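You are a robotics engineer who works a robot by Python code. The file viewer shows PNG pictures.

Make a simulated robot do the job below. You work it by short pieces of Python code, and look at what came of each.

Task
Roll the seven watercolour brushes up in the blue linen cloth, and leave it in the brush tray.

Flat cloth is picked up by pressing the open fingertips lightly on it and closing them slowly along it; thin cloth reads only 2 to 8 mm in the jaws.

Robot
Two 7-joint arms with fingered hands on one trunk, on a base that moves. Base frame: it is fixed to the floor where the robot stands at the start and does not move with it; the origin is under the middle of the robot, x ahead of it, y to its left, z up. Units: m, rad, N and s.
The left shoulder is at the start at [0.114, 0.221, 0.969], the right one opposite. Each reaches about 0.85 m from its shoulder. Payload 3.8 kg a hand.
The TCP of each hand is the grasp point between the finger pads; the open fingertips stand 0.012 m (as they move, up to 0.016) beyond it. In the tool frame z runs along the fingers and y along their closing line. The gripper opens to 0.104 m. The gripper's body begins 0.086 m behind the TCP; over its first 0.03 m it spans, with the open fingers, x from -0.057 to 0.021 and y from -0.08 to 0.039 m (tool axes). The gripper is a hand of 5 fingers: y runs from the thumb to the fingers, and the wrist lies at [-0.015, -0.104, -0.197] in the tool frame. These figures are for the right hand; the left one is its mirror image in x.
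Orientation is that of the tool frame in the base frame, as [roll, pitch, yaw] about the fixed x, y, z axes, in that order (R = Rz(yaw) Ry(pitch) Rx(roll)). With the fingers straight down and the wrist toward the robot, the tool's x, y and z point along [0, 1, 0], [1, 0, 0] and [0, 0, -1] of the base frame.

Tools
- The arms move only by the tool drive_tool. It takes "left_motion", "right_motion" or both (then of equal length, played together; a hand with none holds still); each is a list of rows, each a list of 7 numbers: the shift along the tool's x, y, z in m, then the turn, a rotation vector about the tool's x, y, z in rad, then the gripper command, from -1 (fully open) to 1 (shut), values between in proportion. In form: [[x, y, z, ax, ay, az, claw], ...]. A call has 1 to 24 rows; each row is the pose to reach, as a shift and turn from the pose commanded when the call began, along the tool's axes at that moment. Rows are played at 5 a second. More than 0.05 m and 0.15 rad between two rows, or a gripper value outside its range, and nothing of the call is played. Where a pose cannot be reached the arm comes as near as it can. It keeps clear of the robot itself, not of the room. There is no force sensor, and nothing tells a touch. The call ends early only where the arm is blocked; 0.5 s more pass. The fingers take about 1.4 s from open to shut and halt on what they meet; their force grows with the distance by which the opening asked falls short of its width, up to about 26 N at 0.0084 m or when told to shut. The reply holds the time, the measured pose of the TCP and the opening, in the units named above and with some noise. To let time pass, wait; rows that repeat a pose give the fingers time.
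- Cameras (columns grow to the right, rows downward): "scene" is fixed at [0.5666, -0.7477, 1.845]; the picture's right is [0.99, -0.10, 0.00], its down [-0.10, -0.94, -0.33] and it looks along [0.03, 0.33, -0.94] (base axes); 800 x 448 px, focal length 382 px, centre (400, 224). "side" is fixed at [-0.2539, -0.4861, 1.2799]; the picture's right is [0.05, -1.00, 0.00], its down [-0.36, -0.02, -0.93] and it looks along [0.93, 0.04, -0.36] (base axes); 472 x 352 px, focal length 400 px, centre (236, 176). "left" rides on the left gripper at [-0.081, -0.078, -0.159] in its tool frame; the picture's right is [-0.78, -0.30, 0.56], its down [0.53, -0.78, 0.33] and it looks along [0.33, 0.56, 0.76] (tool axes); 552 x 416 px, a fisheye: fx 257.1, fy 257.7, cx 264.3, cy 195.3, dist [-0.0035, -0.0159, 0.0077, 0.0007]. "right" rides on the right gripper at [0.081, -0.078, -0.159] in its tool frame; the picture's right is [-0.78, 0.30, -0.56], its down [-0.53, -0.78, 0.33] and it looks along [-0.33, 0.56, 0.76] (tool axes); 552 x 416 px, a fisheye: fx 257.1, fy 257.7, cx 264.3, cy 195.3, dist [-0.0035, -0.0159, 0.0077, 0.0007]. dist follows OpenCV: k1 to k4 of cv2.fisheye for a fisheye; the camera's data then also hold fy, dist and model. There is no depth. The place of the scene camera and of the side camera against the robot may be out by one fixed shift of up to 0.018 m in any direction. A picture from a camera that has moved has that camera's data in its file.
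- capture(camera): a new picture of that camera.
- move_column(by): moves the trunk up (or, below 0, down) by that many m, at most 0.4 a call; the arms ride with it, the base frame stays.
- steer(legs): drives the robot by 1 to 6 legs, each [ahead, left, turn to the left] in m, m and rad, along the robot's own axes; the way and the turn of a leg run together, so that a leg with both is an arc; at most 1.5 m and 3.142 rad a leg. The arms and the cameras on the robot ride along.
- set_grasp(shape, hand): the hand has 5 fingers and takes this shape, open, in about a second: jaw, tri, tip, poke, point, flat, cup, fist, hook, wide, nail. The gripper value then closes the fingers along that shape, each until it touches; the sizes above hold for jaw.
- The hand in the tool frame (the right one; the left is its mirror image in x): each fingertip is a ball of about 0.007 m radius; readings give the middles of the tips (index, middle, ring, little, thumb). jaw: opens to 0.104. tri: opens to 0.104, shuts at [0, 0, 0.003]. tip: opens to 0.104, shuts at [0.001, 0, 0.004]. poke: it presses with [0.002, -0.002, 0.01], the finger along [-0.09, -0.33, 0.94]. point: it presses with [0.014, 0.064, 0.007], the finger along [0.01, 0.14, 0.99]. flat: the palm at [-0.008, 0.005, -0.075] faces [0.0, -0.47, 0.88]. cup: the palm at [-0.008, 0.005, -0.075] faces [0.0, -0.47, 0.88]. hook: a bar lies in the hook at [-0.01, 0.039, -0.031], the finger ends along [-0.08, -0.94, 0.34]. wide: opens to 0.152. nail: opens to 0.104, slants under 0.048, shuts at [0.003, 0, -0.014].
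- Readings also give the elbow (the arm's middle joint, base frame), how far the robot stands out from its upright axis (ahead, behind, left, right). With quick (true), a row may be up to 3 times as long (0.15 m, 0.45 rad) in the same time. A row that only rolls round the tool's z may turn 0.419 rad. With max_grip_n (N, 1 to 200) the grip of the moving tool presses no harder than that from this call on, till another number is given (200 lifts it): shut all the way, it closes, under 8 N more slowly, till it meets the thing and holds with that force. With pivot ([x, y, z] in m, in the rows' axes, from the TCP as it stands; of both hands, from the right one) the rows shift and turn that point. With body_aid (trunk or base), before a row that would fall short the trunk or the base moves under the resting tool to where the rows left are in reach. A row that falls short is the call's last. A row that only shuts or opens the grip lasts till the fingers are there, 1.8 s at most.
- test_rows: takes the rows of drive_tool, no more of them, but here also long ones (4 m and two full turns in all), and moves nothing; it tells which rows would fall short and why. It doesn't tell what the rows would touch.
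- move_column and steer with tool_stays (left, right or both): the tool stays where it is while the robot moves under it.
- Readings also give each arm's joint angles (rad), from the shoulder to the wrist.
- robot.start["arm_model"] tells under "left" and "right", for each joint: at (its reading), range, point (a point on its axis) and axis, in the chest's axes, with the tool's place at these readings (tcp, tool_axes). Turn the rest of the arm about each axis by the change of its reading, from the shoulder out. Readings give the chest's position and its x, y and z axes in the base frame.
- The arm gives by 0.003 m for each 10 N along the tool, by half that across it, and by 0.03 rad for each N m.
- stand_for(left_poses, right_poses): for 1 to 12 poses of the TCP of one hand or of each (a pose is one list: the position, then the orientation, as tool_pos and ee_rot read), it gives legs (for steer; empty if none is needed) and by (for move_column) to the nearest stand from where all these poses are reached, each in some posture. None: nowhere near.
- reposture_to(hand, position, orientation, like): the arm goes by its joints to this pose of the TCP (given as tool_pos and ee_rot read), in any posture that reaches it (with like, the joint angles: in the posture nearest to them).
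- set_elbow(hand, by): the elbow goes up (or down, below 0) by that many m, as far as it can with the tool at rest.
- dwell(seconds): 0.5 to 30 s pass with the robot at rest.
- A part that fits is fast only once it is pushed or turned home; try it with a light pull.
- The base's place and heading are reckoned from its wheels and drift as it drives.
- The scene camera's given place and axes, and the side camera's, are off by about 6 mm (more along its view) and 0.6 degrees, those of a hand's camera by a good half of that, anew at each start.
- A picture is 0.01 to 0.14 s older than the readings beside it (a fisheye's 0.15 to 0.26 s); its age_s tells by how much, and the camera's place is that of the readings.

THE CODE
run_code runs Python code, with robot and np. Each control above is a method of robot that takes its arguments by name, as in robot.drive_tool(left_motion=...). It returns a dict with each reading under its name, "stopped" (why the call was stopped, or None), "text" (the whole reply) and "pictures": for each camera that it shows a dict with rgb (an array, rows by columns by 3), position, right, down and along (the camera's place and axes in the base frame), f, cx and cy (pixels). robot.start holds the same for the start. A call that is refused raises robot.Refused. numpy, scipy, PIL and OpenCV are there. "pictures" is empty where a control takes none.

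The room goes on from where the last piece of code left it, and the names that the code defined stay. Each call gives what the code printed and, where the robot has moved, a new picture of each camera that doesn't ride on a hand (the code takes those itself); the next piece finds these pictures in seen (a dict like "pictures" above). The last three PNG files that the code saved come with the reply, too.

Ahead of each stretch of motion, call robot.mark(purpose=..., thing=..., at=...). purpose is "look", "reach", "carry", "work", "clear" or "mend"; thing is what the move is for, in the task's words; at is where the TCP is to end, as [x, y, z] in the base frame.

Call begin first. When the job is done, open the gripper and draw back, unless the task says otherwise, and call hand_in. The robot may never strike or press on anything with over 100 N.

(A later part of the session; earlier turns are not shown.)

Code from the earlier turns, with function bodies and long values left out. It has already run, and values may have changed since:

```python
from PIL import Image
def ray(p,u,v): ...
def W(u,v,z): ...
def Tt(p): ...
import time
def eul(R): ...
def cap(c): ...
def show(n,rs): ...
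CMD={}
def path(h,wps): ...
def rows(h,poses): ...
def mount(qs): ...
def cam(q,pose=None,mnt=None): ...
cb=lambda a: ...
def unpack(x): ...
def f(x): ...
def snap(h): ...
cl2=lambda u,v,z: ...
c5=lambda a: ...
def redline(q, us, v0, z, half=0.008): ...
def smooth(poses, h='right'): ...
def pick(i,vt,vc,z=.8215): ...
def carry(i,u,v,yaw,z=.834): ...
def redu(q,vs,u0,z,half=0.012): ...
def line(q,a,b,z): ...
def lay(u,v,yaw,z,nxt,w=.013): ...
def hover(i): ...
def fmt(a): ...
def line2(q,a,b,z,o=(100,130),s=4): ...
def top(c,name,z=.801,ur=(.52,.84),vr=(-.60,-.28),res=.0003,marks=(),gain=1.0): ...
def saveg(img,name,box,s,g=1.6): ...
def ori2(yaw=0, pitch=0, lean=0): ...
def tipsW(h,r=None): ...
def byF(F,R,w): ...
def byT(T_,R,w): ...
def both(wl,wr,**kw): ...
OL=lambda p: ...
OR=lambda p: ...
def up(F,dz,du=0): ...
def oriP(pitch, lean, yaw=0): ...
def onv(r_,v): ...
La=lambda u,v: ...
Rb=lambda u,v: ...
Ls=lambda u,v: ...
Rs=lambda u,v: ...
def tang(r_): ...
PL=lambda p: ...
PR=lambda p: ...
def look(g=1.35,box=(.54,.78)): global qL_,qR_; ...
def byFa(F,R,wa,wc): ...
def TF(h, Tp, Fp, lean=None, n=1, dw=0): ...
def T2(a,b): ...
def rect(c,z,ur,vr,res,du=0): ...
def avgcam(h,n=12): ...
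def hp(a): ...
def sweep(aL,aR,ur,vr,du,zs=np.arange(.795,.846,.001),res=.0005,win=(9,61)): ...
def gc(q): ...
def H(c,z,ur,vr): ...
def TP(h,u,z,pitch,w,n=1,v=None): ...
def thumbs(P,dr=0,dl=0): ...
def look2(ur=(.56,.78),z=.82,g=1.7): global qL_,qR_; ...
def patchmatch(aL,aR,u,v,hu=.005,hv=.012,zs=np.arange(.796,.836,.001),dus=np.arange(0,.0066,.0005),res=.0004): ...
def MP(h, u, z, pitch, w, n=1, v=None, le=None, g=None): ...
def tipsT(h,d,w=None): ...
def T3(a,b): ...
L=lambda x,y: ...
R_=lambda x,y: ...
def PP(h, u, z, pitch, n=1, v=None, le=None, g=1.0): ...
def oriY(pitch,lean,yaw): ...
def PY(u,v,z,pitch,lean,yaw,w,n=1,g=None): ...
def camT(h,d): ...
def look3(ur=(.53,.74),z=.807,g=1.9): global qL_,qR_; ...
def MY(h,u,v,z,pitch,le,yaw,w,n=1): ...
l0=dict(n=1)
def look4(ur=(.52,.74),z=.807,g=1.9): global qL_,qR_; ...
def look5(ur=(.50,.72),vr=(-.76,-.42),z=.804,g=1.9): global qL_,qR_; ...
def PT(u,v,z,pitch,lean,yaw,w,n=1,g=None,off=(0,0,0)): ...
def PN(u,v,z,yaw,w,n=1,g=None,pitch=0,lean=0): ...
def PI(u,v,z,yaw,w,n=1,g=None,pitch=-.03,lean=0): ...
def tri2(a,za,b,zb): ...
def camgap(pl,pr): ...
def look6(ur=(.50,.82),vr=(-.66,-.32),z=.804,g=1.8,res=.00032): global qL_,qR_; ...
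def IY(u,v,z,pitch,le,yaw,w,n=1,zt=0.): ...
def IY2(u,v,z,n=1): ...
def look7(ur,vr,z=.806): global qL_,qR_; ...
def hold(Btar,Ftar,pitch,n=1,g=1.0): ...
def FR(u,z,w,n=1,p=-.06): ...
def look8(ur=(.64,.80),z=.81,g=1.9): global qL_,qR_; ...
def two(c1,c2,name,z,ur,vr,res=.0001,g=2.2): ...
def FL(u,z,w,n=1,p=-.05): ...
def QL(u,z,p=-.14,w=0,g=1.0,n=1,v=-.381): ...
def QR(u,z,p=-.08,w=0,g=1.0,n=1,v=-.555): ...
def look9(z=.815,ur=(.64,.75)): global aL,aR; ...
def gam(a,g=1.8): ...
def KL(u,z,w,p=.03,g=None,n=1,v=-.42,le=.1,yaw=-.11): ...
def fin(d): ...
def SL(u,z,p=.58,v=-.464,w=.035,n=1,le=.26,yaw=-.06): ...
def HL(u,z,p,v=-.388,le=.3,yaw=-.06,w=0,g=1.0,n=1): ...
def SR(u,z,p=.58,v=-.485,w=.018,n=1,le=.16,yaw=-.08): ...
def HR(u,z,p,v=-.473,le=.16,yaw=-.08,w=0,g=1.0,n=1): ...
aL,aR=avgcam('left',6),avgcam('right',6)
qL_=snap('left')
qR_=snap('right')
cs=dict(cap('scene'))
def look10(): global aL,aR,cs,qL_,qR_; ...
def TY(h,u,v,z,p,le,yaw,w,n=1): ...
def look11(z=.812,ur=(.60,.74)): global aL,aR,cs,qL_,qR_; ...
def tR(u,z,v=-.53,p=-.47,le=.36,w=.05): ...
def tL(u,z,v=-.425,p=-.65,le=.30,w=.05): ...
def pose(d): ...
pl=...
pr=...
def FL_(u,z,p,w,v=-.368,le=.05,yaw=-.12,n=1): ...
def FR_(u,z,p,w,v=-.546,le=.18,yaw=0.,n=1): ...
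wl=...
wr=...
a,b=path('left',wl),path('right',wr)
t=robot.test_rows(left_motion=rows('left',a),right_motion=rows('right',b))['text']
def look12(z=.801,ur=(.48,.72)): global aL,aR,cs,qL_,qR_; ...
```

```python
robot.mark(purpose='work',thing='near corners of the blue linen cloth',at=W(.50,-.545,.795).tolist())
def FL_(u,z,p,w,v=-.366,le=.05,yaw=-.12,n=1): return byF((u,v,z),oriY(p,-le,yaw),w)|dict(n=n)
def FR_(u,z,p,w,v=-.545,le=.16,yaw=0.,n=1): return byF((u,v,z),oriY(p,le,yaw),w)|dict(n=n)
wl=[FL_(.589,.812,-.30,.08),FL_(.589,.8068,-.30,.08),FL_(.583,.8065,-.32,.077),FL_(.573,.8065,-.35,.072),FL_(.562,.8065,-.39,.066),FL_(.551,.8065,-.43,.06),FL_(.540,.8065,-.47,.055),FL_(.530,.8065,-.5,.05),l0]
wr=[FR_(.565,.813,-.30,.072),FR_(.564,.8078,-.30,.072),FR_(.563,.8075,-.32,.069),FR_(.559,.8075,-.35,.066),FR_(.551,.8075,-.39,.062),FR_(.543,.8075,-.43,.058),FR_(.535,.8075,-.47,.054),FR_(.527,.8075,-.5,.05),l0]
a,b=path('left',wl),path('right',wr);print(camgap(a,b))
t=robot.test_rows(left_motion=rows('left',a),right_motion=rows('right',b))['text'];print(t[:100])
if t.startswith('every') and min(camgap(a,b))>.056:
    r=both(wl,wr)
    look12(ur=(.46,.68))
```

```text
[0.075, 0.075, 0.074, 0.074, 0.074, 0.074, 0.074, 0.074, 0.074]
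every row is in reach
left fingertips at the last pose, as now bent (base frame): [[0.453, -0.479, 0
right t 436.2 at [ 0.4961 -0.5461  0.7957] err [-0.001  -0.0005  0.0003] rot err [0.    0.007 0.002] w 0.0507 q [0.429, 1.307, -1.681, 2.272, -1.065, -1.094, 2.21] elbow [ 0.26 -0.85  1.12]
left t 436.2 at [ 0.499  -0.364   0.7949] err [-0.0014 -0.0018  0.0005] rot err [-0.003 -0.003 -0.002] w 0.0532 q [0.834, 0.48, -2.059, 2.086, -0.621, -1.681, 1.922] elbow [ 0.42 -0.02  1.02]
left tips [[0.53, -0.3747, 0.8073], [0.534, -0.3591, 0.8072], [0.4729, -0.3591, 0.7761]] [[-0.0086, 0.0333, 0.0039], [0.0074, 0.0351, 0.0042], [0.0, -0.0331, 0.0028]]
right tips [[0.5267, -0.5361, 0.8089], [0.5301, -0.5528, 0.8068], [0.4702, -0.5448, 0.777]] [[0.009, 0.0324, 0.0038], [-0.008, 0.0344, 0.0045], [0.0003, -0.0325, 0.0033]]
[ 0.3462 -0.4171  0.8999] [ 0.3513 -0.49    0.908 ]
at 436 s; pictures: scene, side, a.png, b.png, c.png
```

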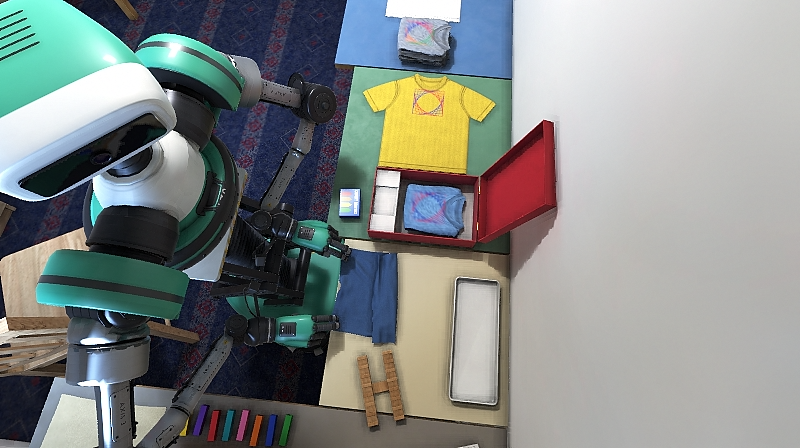

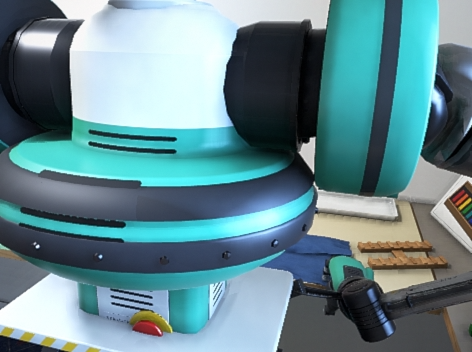

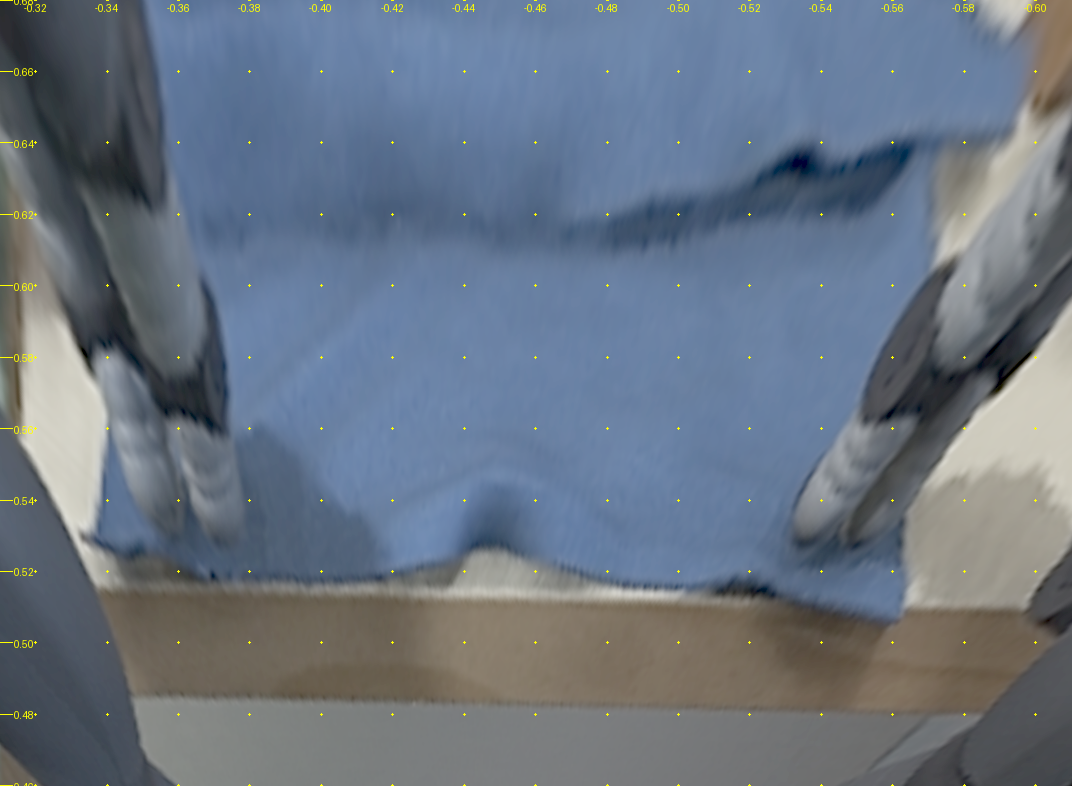

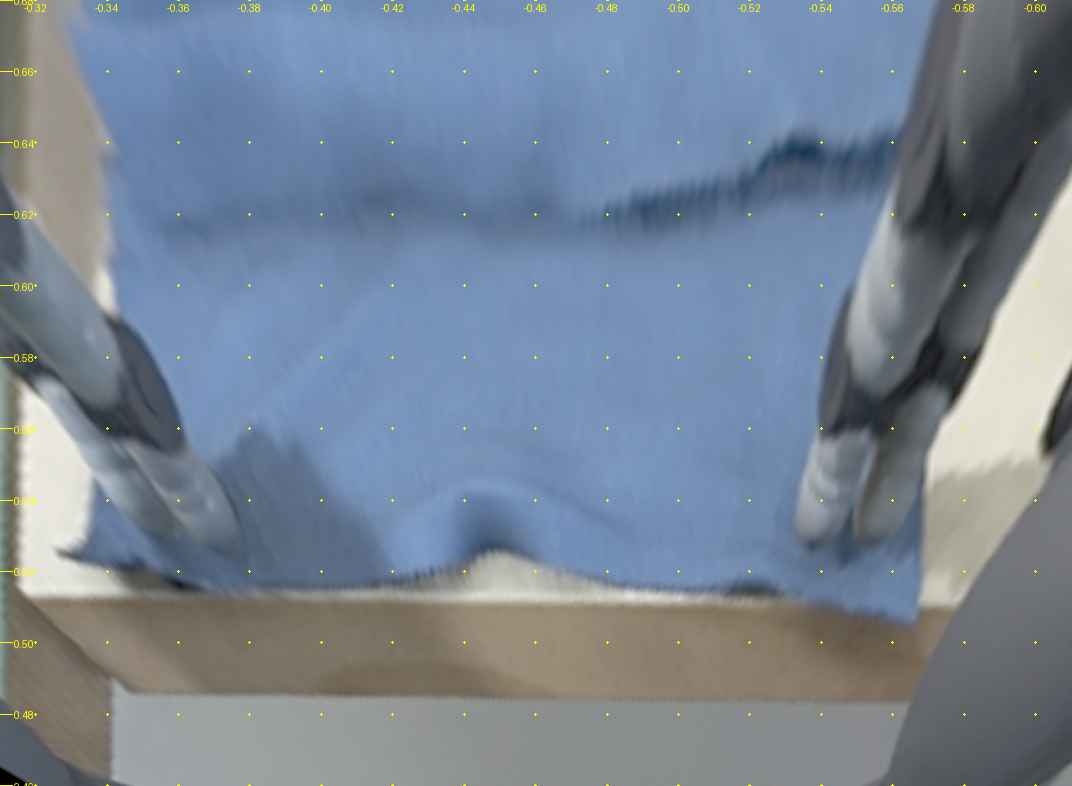

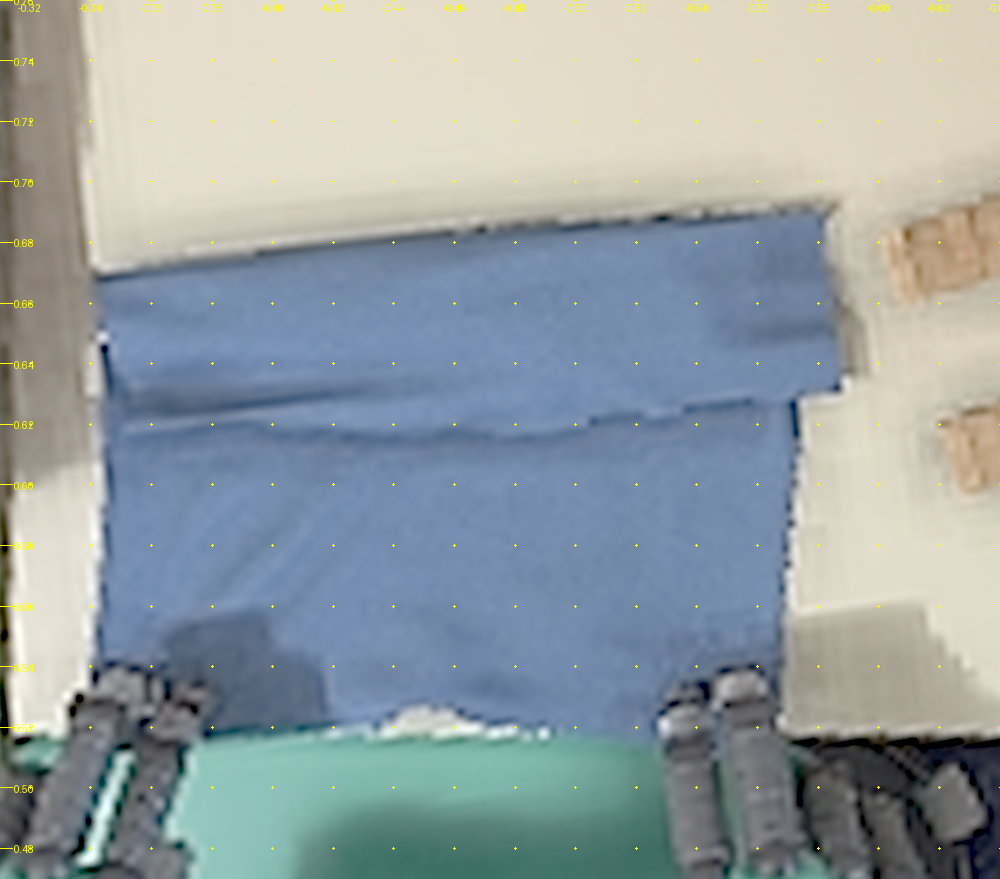

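```python
wl=[FL_(.531,.812,-.5,.05),FL_(.540,.812,-.5,.05),FL_(.540,.806,-.5,.05),FL_(.534,.8058,-.5,.05,v=-.365),FL_(.528,.8058,-.5,.05,v=-.364),FL_(.522,.8058,-.5,.05,v=-.363),l0]
wr=[FR_(.528,.813,-.5,.05),FR_(.533,.813,-.5,.05),FR_(.533,.807,-.5,.05),FR_(.528,.8068,-.5,.05,v=-.5455),FR_(.523,.8068,-.5,.05,v=-.546),FR_(.519,.8068,-.5,.05,v=-.5465),l0]
a,b=path('left',wl),path('right',wr);print(camgap(a,b))
t=robot.test_rows(left_motion=rows('left',a),right_motion=rows('right',b))['text'];print(t[:100])
if t.startswith('every') and min(camgap(a,b))>.056:
    r=both(wl,wr)
    look12(ur=(.46,.68))
```

```text
[0.074, 0.074, 0.074, 0.076, 0.077, 0.079, 0.079]
every row is in reach
left fingertips at the last pose, as now bent (base frame): [[0.434, -0.471, 0
right t 438.1 at [ 0.4895 -0.5477  0.7968] err [ 0.0003 -0.0006  0.0021] rot err [-0.004  0.008 -0.001] w 0.0511 q [0.408, 1.314, -1.686, 2.274, -1.093, -1.107, 2.22] elbow [ 0.26 -0.85  1.12]
left t 438.1 at [ 0.4918 -0.3582  0.7958] err [-0.0006  0.0011  0.0021] rot err [-0.006 -0.002 -0.001] w 0.0513 q [0.831, 0.485, -2.077, 2.098, -0.639, -1.696, 1.927] elbow [ 0.42 -0.02  1.01]
left tips [[0.522, -0.3717, 0.8066], [0.5249, -0.3545, 0.8066], [0.465, -0.3556, 0.7747]] [[-0.0086, 0.0333, 0.0039], [0.0088, 0.034, 0.0034], [0.0005, -0.0333, 0.0034]]
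right tips [[0.5187, -0.5376, 0.8082], [0.5226, -0.5543, 0.8063], [0.4622, -0.5463, 0.7763]] [[0.009, 0.0324, 0.0038], [-0.008, 0.0349, 0.0046], [0.0003, -0.0325, 0.0033]]
[ 0.3382 -0.4141  0.8992] [ 0.3433 -0.4915  0.9073]
at 441 s; pictures: scene, side, a.png, b.png, c.png
```

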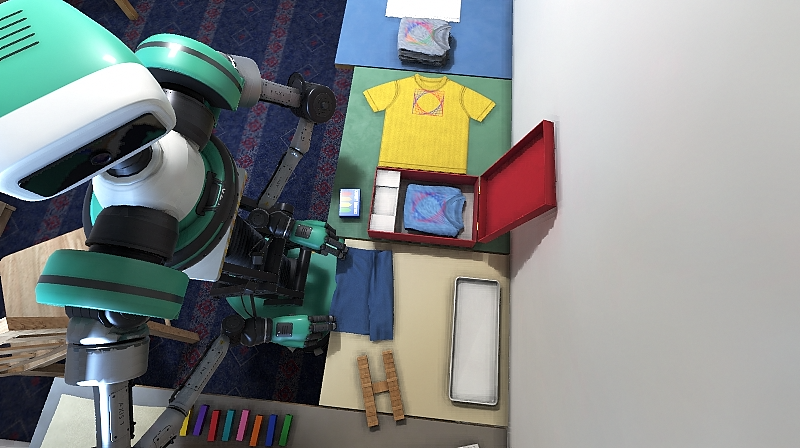

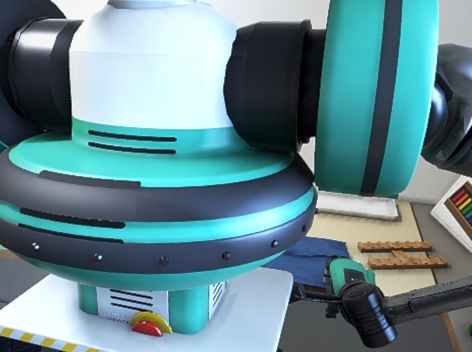

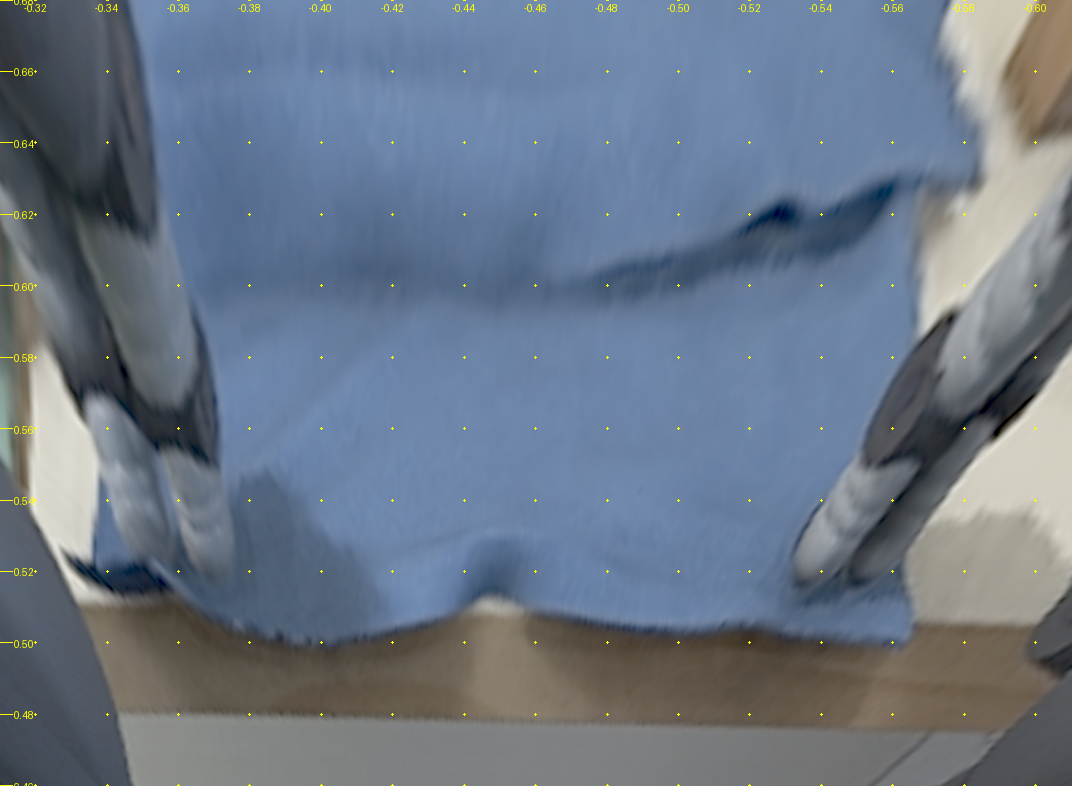

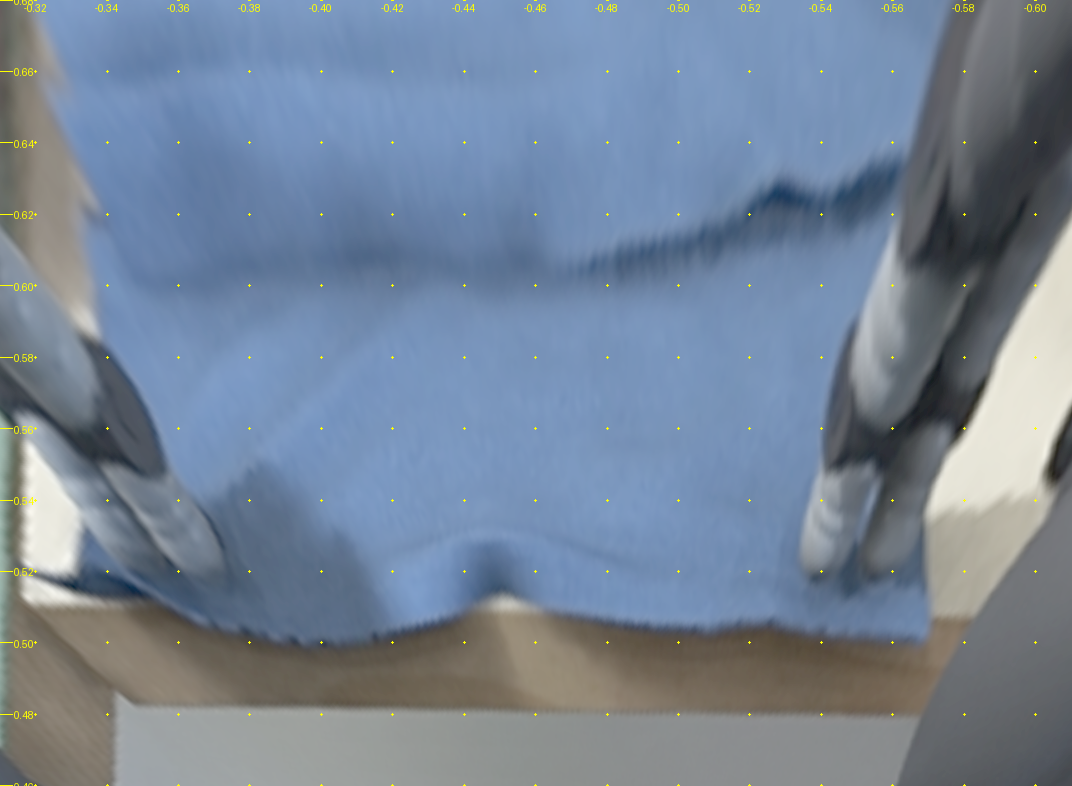

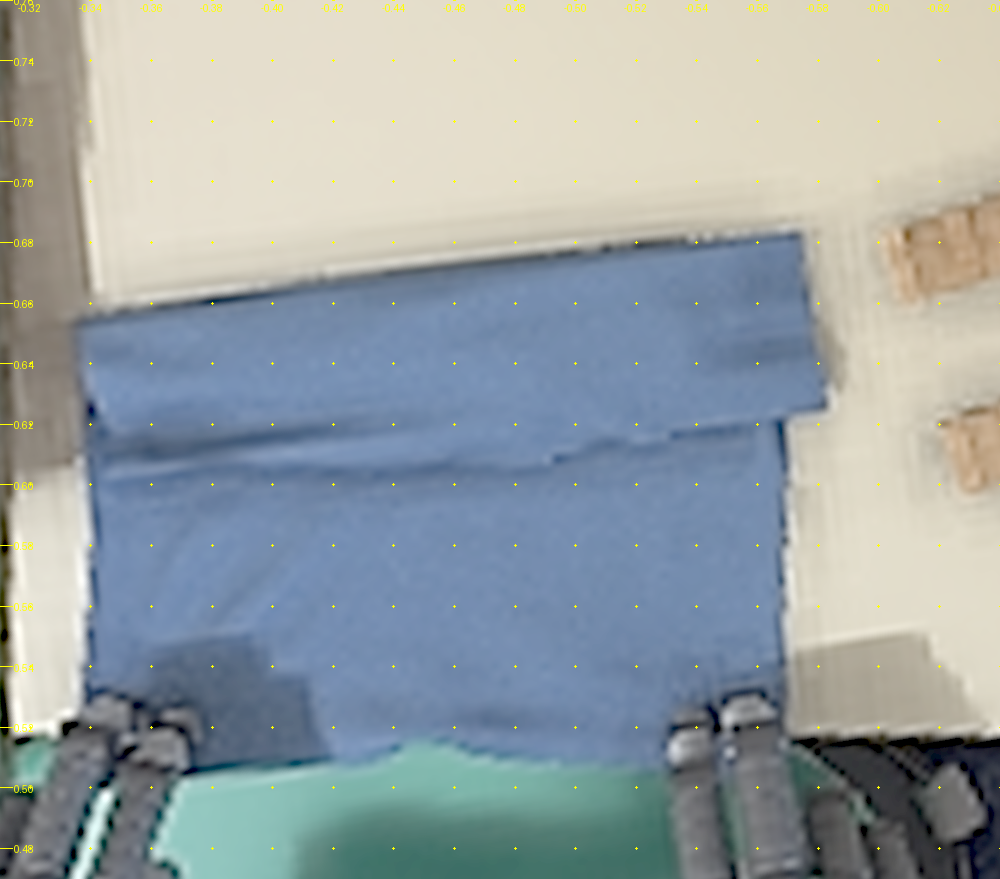

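```python
robot.mark(purpose='reach',thing='near corners of the blue linen cloth',at=W(.512,-.546,.81).tolist())
def FL_(u,z,p,w,v=-.363,le=.05,yaw=-.12,n=1): return byF((u,v,z),oriY(p,-le,yaw),w)|dict(n=n)
def FR_(u,z,p,w,v=-.5465,le=.16,yaw=0.,n=1): return byF((u,v,z),oriY(p,le,yaw),w)|dict(n=n)
wl=[FL_(.5215,.8063,-.55,.038),FL_(.521,.8063,-.6,.026),FL_(.521,.8065,-.62,.016),FL_(.521,.8068,-.62,.011),l0,FL_(.521,.807,-.49,.0075),FL_(.521,.8075,-.36,.004),FL_(.521,.808,-.24,.0005),fin(FL_(.521,.809,-.14,0)),l0]
wr=[FR_(.518,.8072,-.55,.038),FR_(.517,.8072,-.6,.026),FR_(.517,.8074,-.62,.016),FR_(.517,.8076,-.62,.011),l0,FR_(.517,.8078,-.49,.0075),FR_(.517,.8083,-.36,.004),FR_(.517,.8088,-.24,.0005),fin(FR_(.517,.8098,-.14,0)),l0]
a,b=path('left',wl),path('right',wr);print(camgap(a,b))
t=robot.test_rows(left_motion=rows('left',a),right_motion=rows('right',b))['text'];print(t[:100])
if t.startswith('every') and min(camgap(a,b))>.056:
    r=both(wl[:5],wr[:5],max_grip_n=10)
    time.sleep(.3);aL,aR=avgcam('left',5),avgcam('right',5)
    Image.fromarray(gam(aL['rgb'],1.8)).crop((200,20,552,300)).resize((1232,980),Image.BICUBIC).save('a.png')
    Image.fromarray(gam(aR['rgb'],1.8)).crop((0,40,352,320)).resize((1232,980),Image.BICUBIC).save('b.png')
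```

```text
[0.079, 0.078, 0.078, 0.078, 0.078, 0.076, 0.074, 0.072, 0.071, 0.071]
every row is in reach
left fingertips at the last pose, as now bent (base frame): [[0.457, -0.478, 0
right t 442.3 at [ 0.5039 -0.5477  0.8039] err [-0.0008 -0.0006  0.0006] rot err [-0.     0.003  0.   ] w 0.0152 q [0.44, 1.274, -1.724, 2.217, -1.206, -1.178, 2.274] elbow [ 0.27 -0.84  1.11]
left t 442.3 at [ 0.509  -0.3614  0.8036] err [ 0.0003 -0.0001  0.0011] rot err [-0.003  0.    -0.001] w 0.014 q [0.817, 0.475, -2.077, 2.042, -0.757, -1.707, 1.936] elbow [ 0.42 -0.02  1.01]
left tips [[0.52, -0.3716, 0.8066], [0.5241, -0.3555, 0.8079], [0.4991, -0.3612, 0.7917]] [[-0.0086, 0.0124, 0.0043], [0.0078, 0.0149, 0.0037], [-0.0009, -0.0141, 0.0033]]
right tips [[0.5156, -0.5373, 0.8078], [0.5211, -0.5541, 0.8081], [0.4954, -0.5468, 0.7935]] [[0.0092, 0.0115, 0.0042], [-0.0078, 0.0161, 0.0044], [-0.0001, -0.0133, 0.0026]]
at 442 s; pictures: scene, side, a.png, b.png
```

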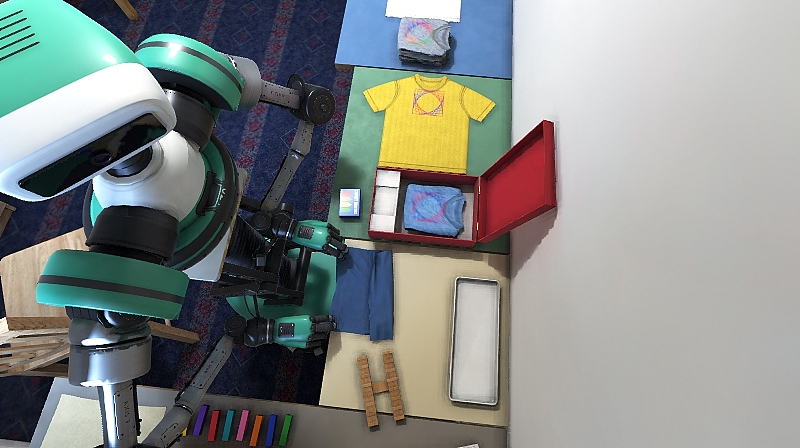

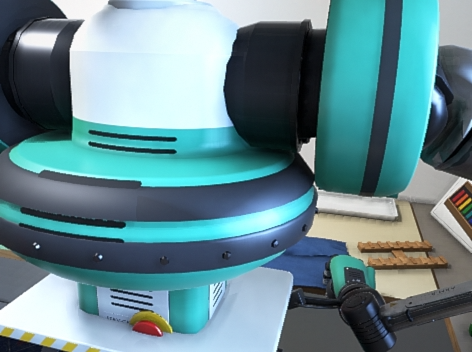

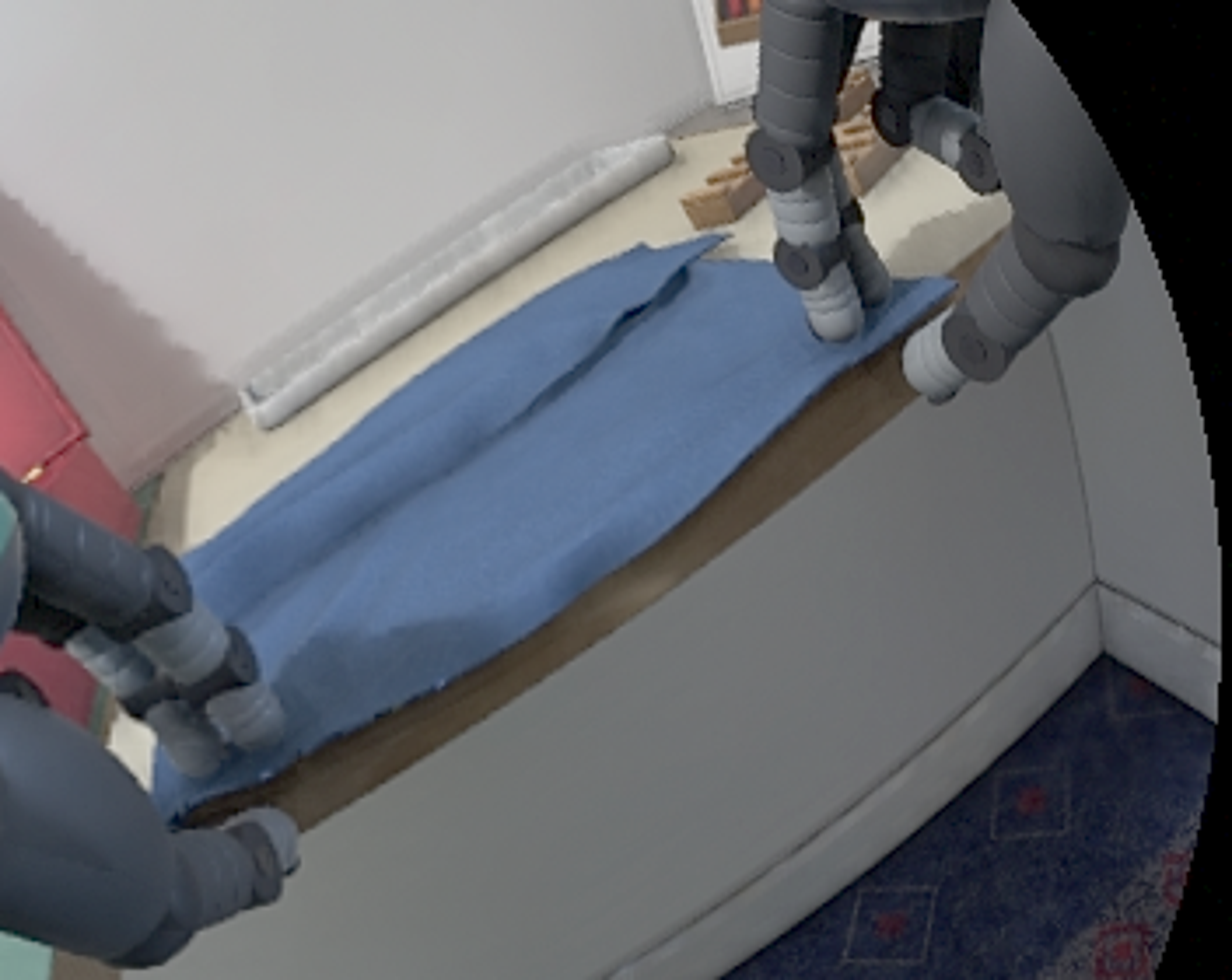

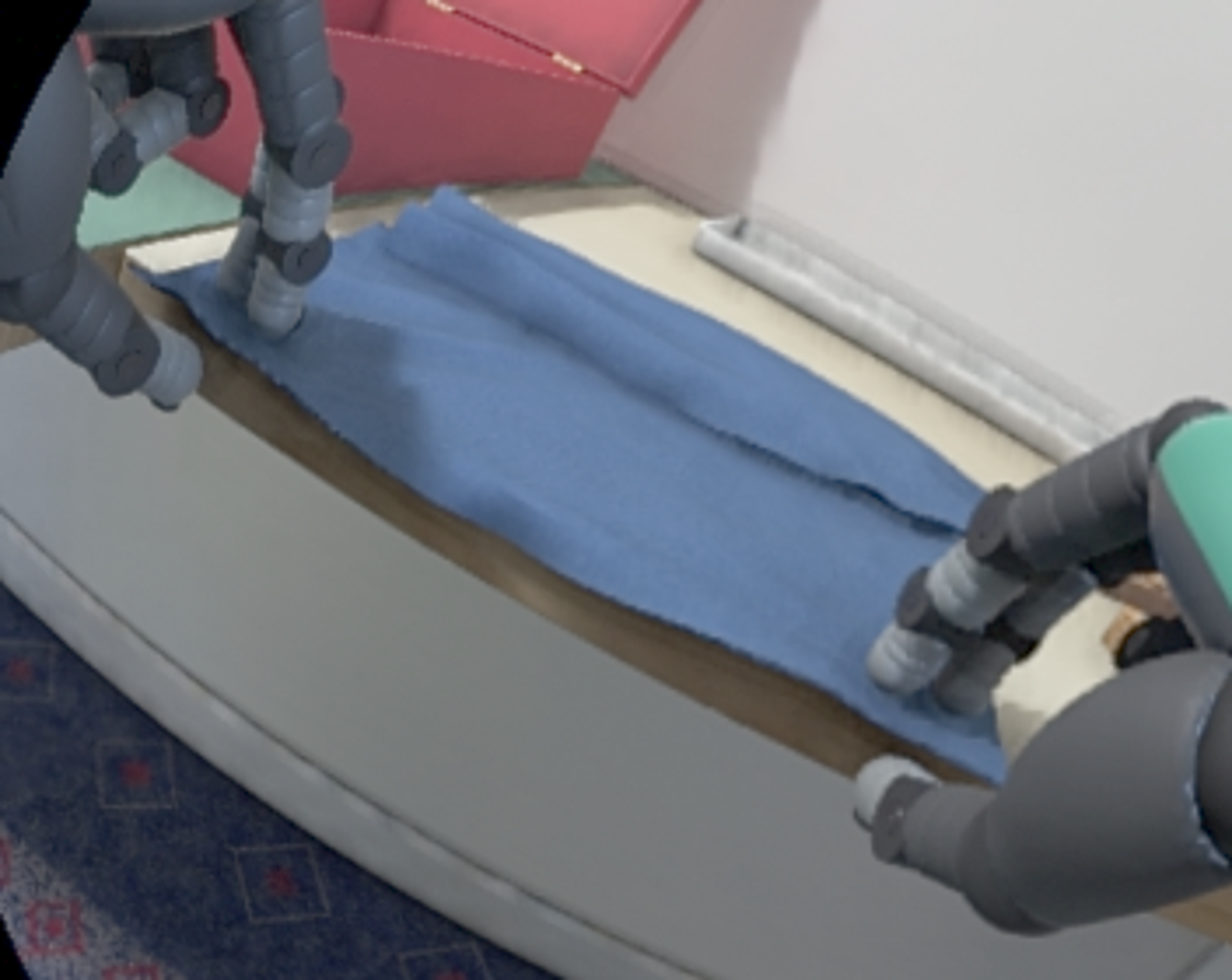

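```python
qL_=snap('left');qR_=snap('right')
La=lambda u,v:ray(aL,200+u/3.5-.5,20+v/3.5-.5);Rb=lambda u,v:ray(aR,u/3.5-.5,40+v/3.5-.5)
def atz(r_,z):
    o,d=r_;return Tt(o+d*(z-o[2])/d[2]).round(4)
for nm,r_ in (('L hem@R',La(905,330)),('L hem@R2',La(870,352)),('L cornerR',La(956,284)),('L hem@L',La(250,785)),('L hem@L2',La(300,758)),('R hem@R',Rb(900,733)),('R hem@R2',Rb(960,760)),('R hem@L',Rb(215,338)),('R hem@L2',Rb(185,300)),('R cornerL',Rb(131,266))):
    print(nm,atz(r_,.800),atz(r_,.803),atz(r_,.807))
show('thumbR',[La(932,367),Rb(888,790)]);show('thumbL',[La(265,843),Rb(168,368)]);show('idxR',[La(838,316),Rb(900,660)]);show('idxL',[La(252,718),Rb(275,310)])
show('cornerL',[La(175,826),Rb(131,266)])
top(aL,'a.png',z=.802,ur=(.48,.54),vr=(-.58,-.33),res=.0002,gain=2.)
top(aR,'b.png',z=.802,ur=(.48,.54),vr=(-.58,-.33),res=.0002,gain=2.)
cs=dict(cap('scene'));cs['rgb']=np.mean([cap('scene')['rgb'].astype(float) for _ in range(8)],0).astype(np.uint8)
top(cs,'c.png',z=.802,ur=(.47,.56),vr=(-.60,-.31),res=.00025,gain=2.)
```

```text
L hem@R [ 0.503  -0.5451  0.8   ] [ 0.4977 -0.5408  0.803 ] [ 0.4906 -0.535   0.807 ]
L hem@R2 [ 0.5054 -0.534   0.8   ] [ 0.5   -0.53   0.803] [ 0.4928 -0.5247  0.807 ]
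L cornerR [ 0.5042 -0.5686  0.8   ] [ 0.4988 -0.5635  0.803 ] [ 0.4916 -0.5566  0.807 ]
L hem@L [ 0.5095 -0.3627  0.8   ] [ 0.5039 -0.3644  0.803 ] [ 0.4965 -0.3668  0.807 ]
L hem@L2 [ 0.5075 -0.3756  0.8   ] [ 0.502  -0.3769  0.803 ] [ 0.4947 -0.3787  0.807 ]
R hem@R [ 0.5057 -0.5445  0.8   ] [ 0.5008 -0.5428  0.803 ] [ 0.4943 -0.5407  0.807 ]
R hem@R2 [ 0.5065 -0.5597  0.8   ] [ 0.5016 -0.5576  0.803 ] [ 0.495  -0.5548  0.807 ]
R hem@L [ 0.5066 -0.3626  0.8   ] [ 0.5017 -0.3666  0.803 ] [ 0.4951 -0.3719  0.807 ]
R hem@L2 [ 0.5134 -0.3436  0.8   ] [ 0.5083 -0.3481  0.803 ] [ 0.5015 -0.3542  0.807 ]
R cornerL [ 0.5123 -0.3209  0.8   ] [ 0.5072 -0.3261  0.803 ] [ 0.5005 -0.3331  0.807 ]
thumbR [ 0.5013 -0.5484  0.7885] [0.0003 0.0003]
thumbL [ 0.4905 -0.363   0.797 ] [0.0002 0.0002]
idxR [ 0.522  -0.5401  0.8056] [0.0015 0.0015]
idxL [ 0.5186 -0.3703  0.8085] [0.0004 0.0004]
cornerL [ 0.4763 -0.3576  0.8201] [0.001 0.001]
at 442 s; pictures: a.png, b.png, c.png
```

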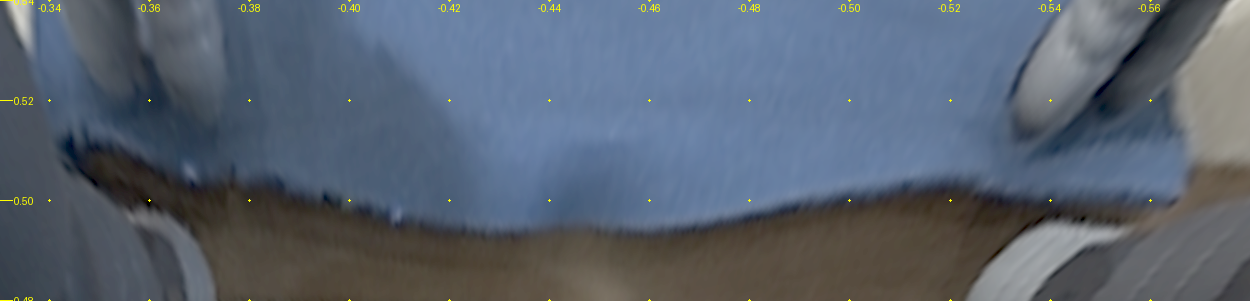

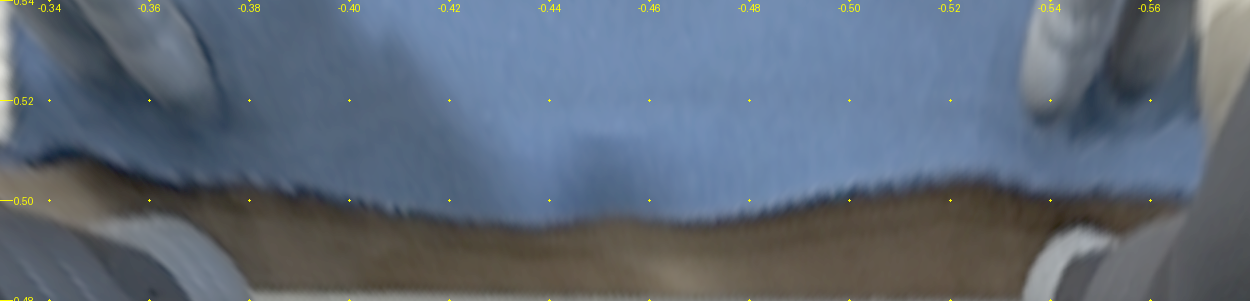

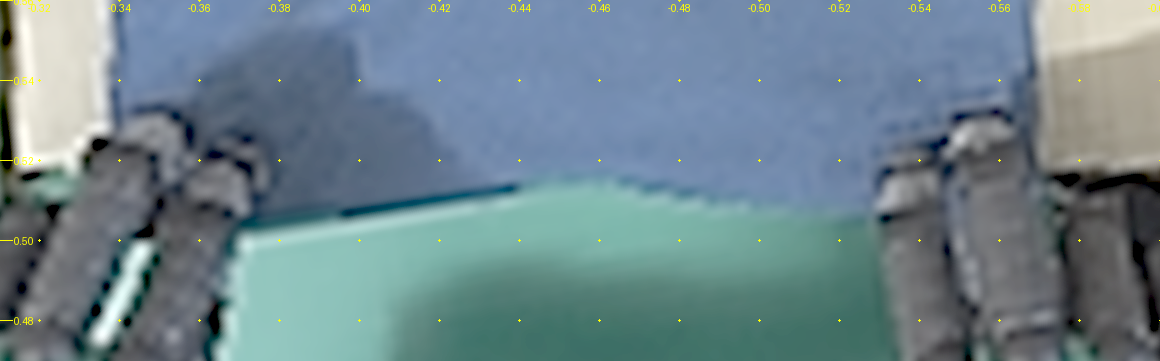

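```python
wl=[FL_(.521,.8068,-.70,.005),l0,FL_(.5215,.807,-.57,.005),FL_(.522,.8075,-.44,.005),FL_(.522,.808,-.31,.005),fin(FL_(.521,.809,-.2,.001)),l0]
wr=[FR_(.5175,.8076,-.70,.005),l0,FR_(.518,.8078,-.57,.005),FR_(.5185,.8083,-.44,.005),FR_(.5185,.8088,-.31,.005),fin(FR_(.518,.8098,-.2,.001)),l0]
a,b=path('left',wl),path('right',wr);print(camgap(a,b))
t=robot.test_rows(left_motion=rows('left',a),right_motion=rows('right',b))['text'];print(t[:100])
def look13():
    global aL,aR,qL_,qR_,cs
    time.sleep(.4);aL,aR=avgcam('left',5),avgcam('right',5);qL_=snap('left');qR_=snap('right')
    Image.fromarray(gam(aL['rgb'],1.8)).crop((200,20,552,330)).resize((1056,930),Image.BICUBIC).save('a.png')
    Image.fromarray(gam(aR['rgb'],1.8)).crop((0,40,352,350)).resize((1056,930),Image.BICUBIC).save('b.png')
    cs=dict(cap('scene'));cs['rgb']=np.mean([cap('scene')['rgb'].astype(float) for _ in range(8)],0).astype(np.uint8)
    top(cs,'c.png',z=.812,ur=(.49,.76),vr=(-.64,-.31),res=.00033,gain=2.)
if t.startswith('every') and min(camgap(a,b))>.056:
    r=both(wl,wr,max_grip_n=10);look13()
```

```text
[0.078, 0.078, 0.077, 0.076, 0.074, 0.072, 0.072]
every row is in reach
left fingertips at the last pose, as now bent (base frame): [[0.436, -0.472, 0
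right t 444.5 at [ 0.5102 -0.5471  0.8117] err [ 0.0003 -0.     -0.0002] rot err [ 0.002  0.002 -0.003] w 0.0064 q [0.609, 1.405, -1.595, 2.417, -0.426, -0.901, 1.878] elbow [ 0.27 -0.85  1.16]
left t 444.5 at [ 0.5123 -0.362   0.8122] err [-0.0007 -0.0002  0.0011] rot err [-0.001  0.002 -0.004] w 0.0045 q [0.838, 0.574, -1.791, 2.211, -0.211, -1.553, 1.709] elbow [0.42 0.   1.03]
left tips [[0.5196, -0.3707, 0.8095], [0.5215, -0.3544, 0.81], [0.5094, -0.3613, 0.8095]] [[-0.0078, 0.0071, 0.0035], [0.0085, 0.0072, 0.0022], [0.0002, -0.0039, 0.0009]]
right tips [[0.5173, -0.5374, 0.8113], [0.5187, -0.5545, 0.8099], [0.5065, -0.5452, 0.8108]] [[0.0092, 0.0071, 0.0036], [-0.0079, 0.0082, 0.0025], [0.0018, -0.0036, 0.0007]]
at 447 s; pictures: scene, side, a.png, b.png, c.png
```

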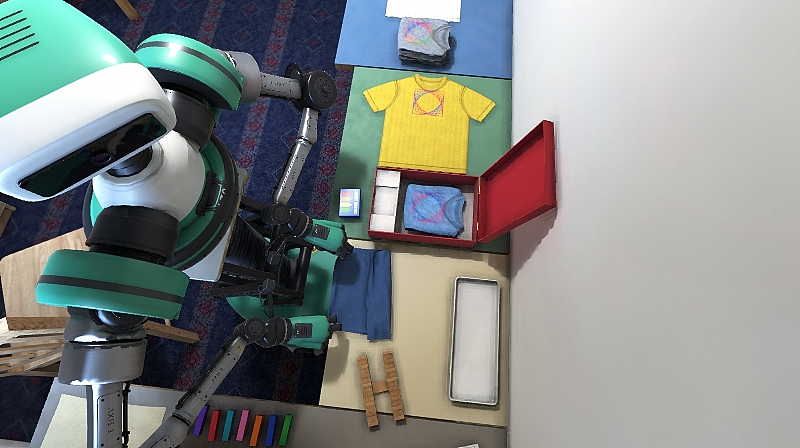

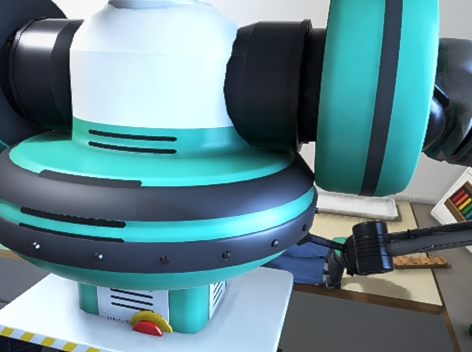

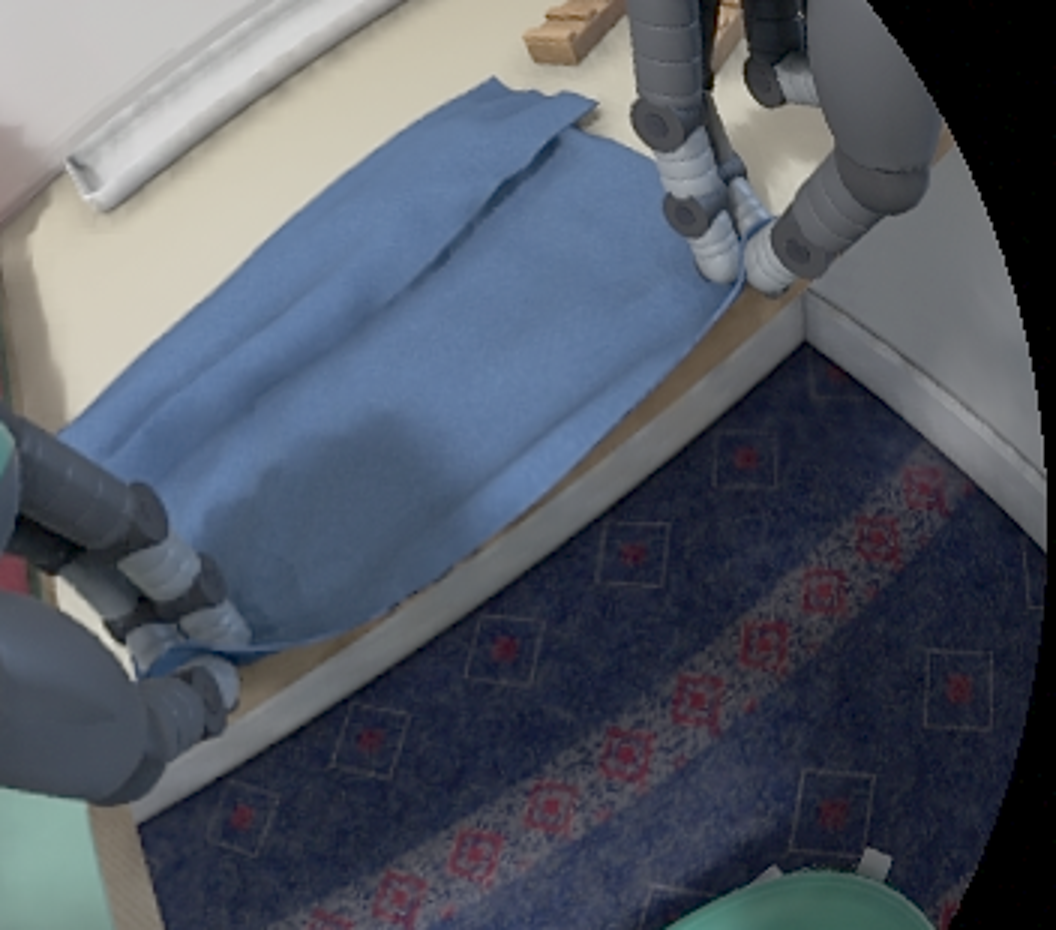

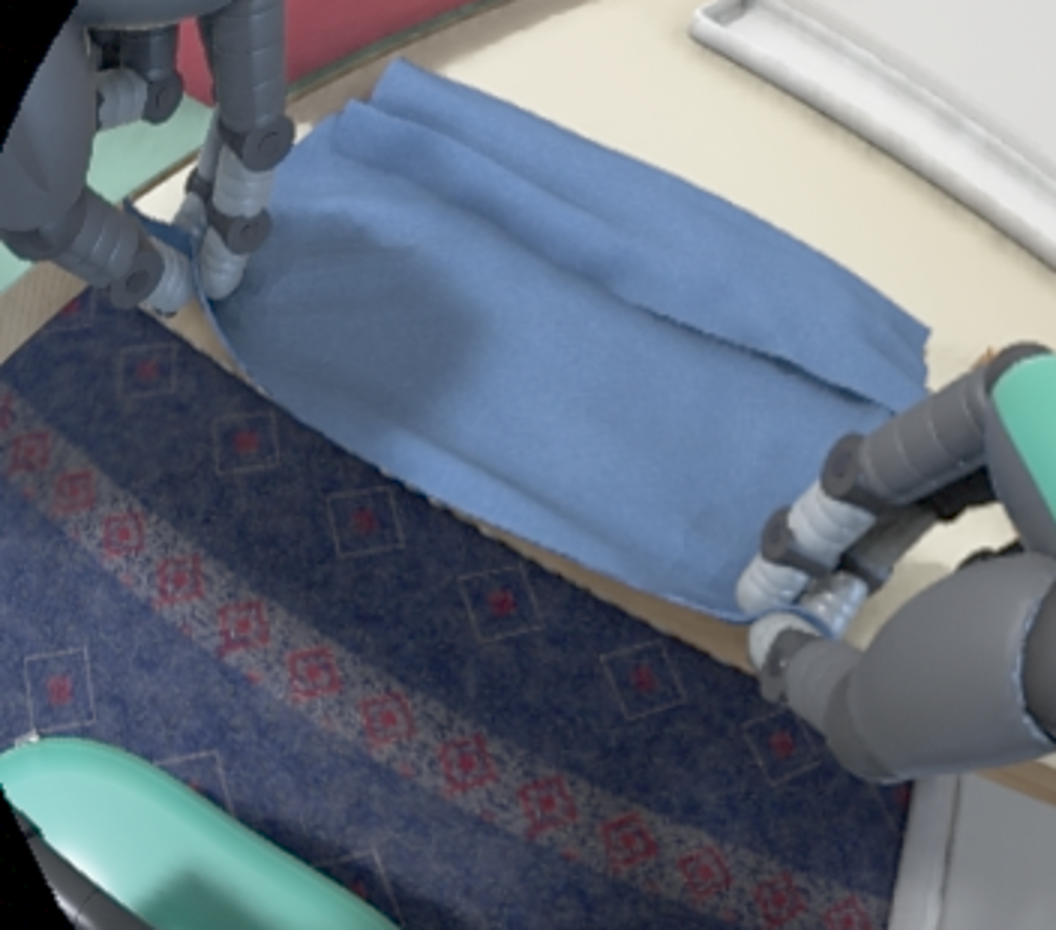

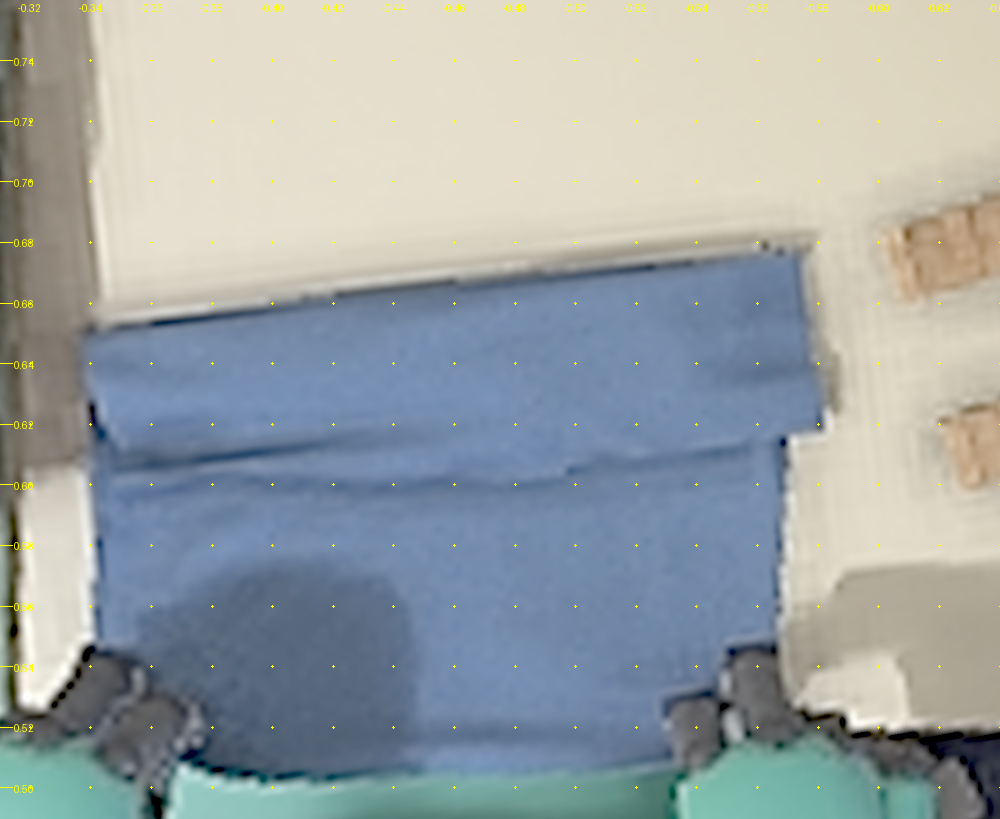

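```python
robot.mark(purpose='work',thing='roll the blue linen cloth over the brushes',at=W(.63,-.547,.866).tolist())
pL=Tt(CMD['left'][0]+CMD['left'][1]@np.array([0,0,.0035]));pR=Tt(CMD['right'][0]+CMD['right'][1]@np.array([0,0,.0035]));print(pL,pR)
def HL(u,z,p,v=-.3622,le=.05,yaw=-.12,w=0,g=1.0,n=1): return PY(u,v,z,p,-le,yaw,w,n,g)
def HR(u,z,p,v=-.5468,le=.16,yaw=0.,w=0,g=1.0,n=1): return PY(u,v,z,p,le,yaw,w,n,g)
wl=[HL(.518,.816,-.17),HL(.525,.829,-.11),HL(.538,.843,-.04),HL(.557,.855,.04),HL(.580,.863,.12,le=.07),HL(.604,.866,.19,le=.09),HL(.622,.866,.24,le=.1),l0]
wr=[HR(.515,.817,-.17),HR(.523,.831,-.11),HR(.538,.846,-.04),HR(.559,.859,.04),HR(.585,.868,.12,le=.18),HR(.612,.871,.19,le=.2),HR(.633,.870,.24,le=.21),l0]
a,b=path('left',wl),path('right',wr);print(camgap(a,b))
t=robot.test_rows(left_motion=rows('left',a),right_motion=rows('right',b))['text'];print(t[:100])
if t.startswith('every') and min(camgap(a,b))>.056:
    r=both(wl,wr,max_grip_n=10);look13()
```

```text
[ 0.5137 -0.3621  0.8077] [ 0.5106 -0.5465  0.8085]
[0.071, 0.071, 0.07, 0.069, 0.074, 0.08, 0.083, 0.083]
every row is in reach
left fingertips at the last pose, as now bent (base frame): [[0.538, -0.491, 0
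right t 449.0 at [ 0.6337 -0.5472  0.8746] err [-0.0001  0.0003  0.0013] rot err [ 0.001 -0.    -0.002] w 0.0056 q [1.089, 1.171, -1.379, 2.056, 0.997, -1.002, 1.051] elbow [ 0.35 -0.83  1.15]
left t 449.0 at [ 0.6261 -0.3631  0.868 ] err [ 0.0032 -0.0011 -0.0014] rot err [ 0.    -0.002 -0.003] w 0.0044 q [1.059, 0.536, -1.374, 1.909, 0.712, -1.405, 1.281] elbow [ 0.47 -0.01  1.08]
left tips [[0.6281, -0.3708, 0.8651], [0.6301, -0.3545, 0.8647], [0.6189, -0.3614, 0.8694]] [[-0.0078, 0.0071, 0.0035], [0.0085, 0.0072, 0.0022], [0.0002, -0.0039, 0.0009]]
right tips [[0.6394, -0.5375, 0.8711], [0.6405, -0.5563, 0.8675], [0.6291, -0.5466, 0.8743]] [[0.0096, 0.006, 0.0029], [-0.0094, 0.0079, 0.0022], [0.0009, -0.0048, 0.0004]]
at 451 s; pictures: scene, side, a.png, b.png, c.png
```

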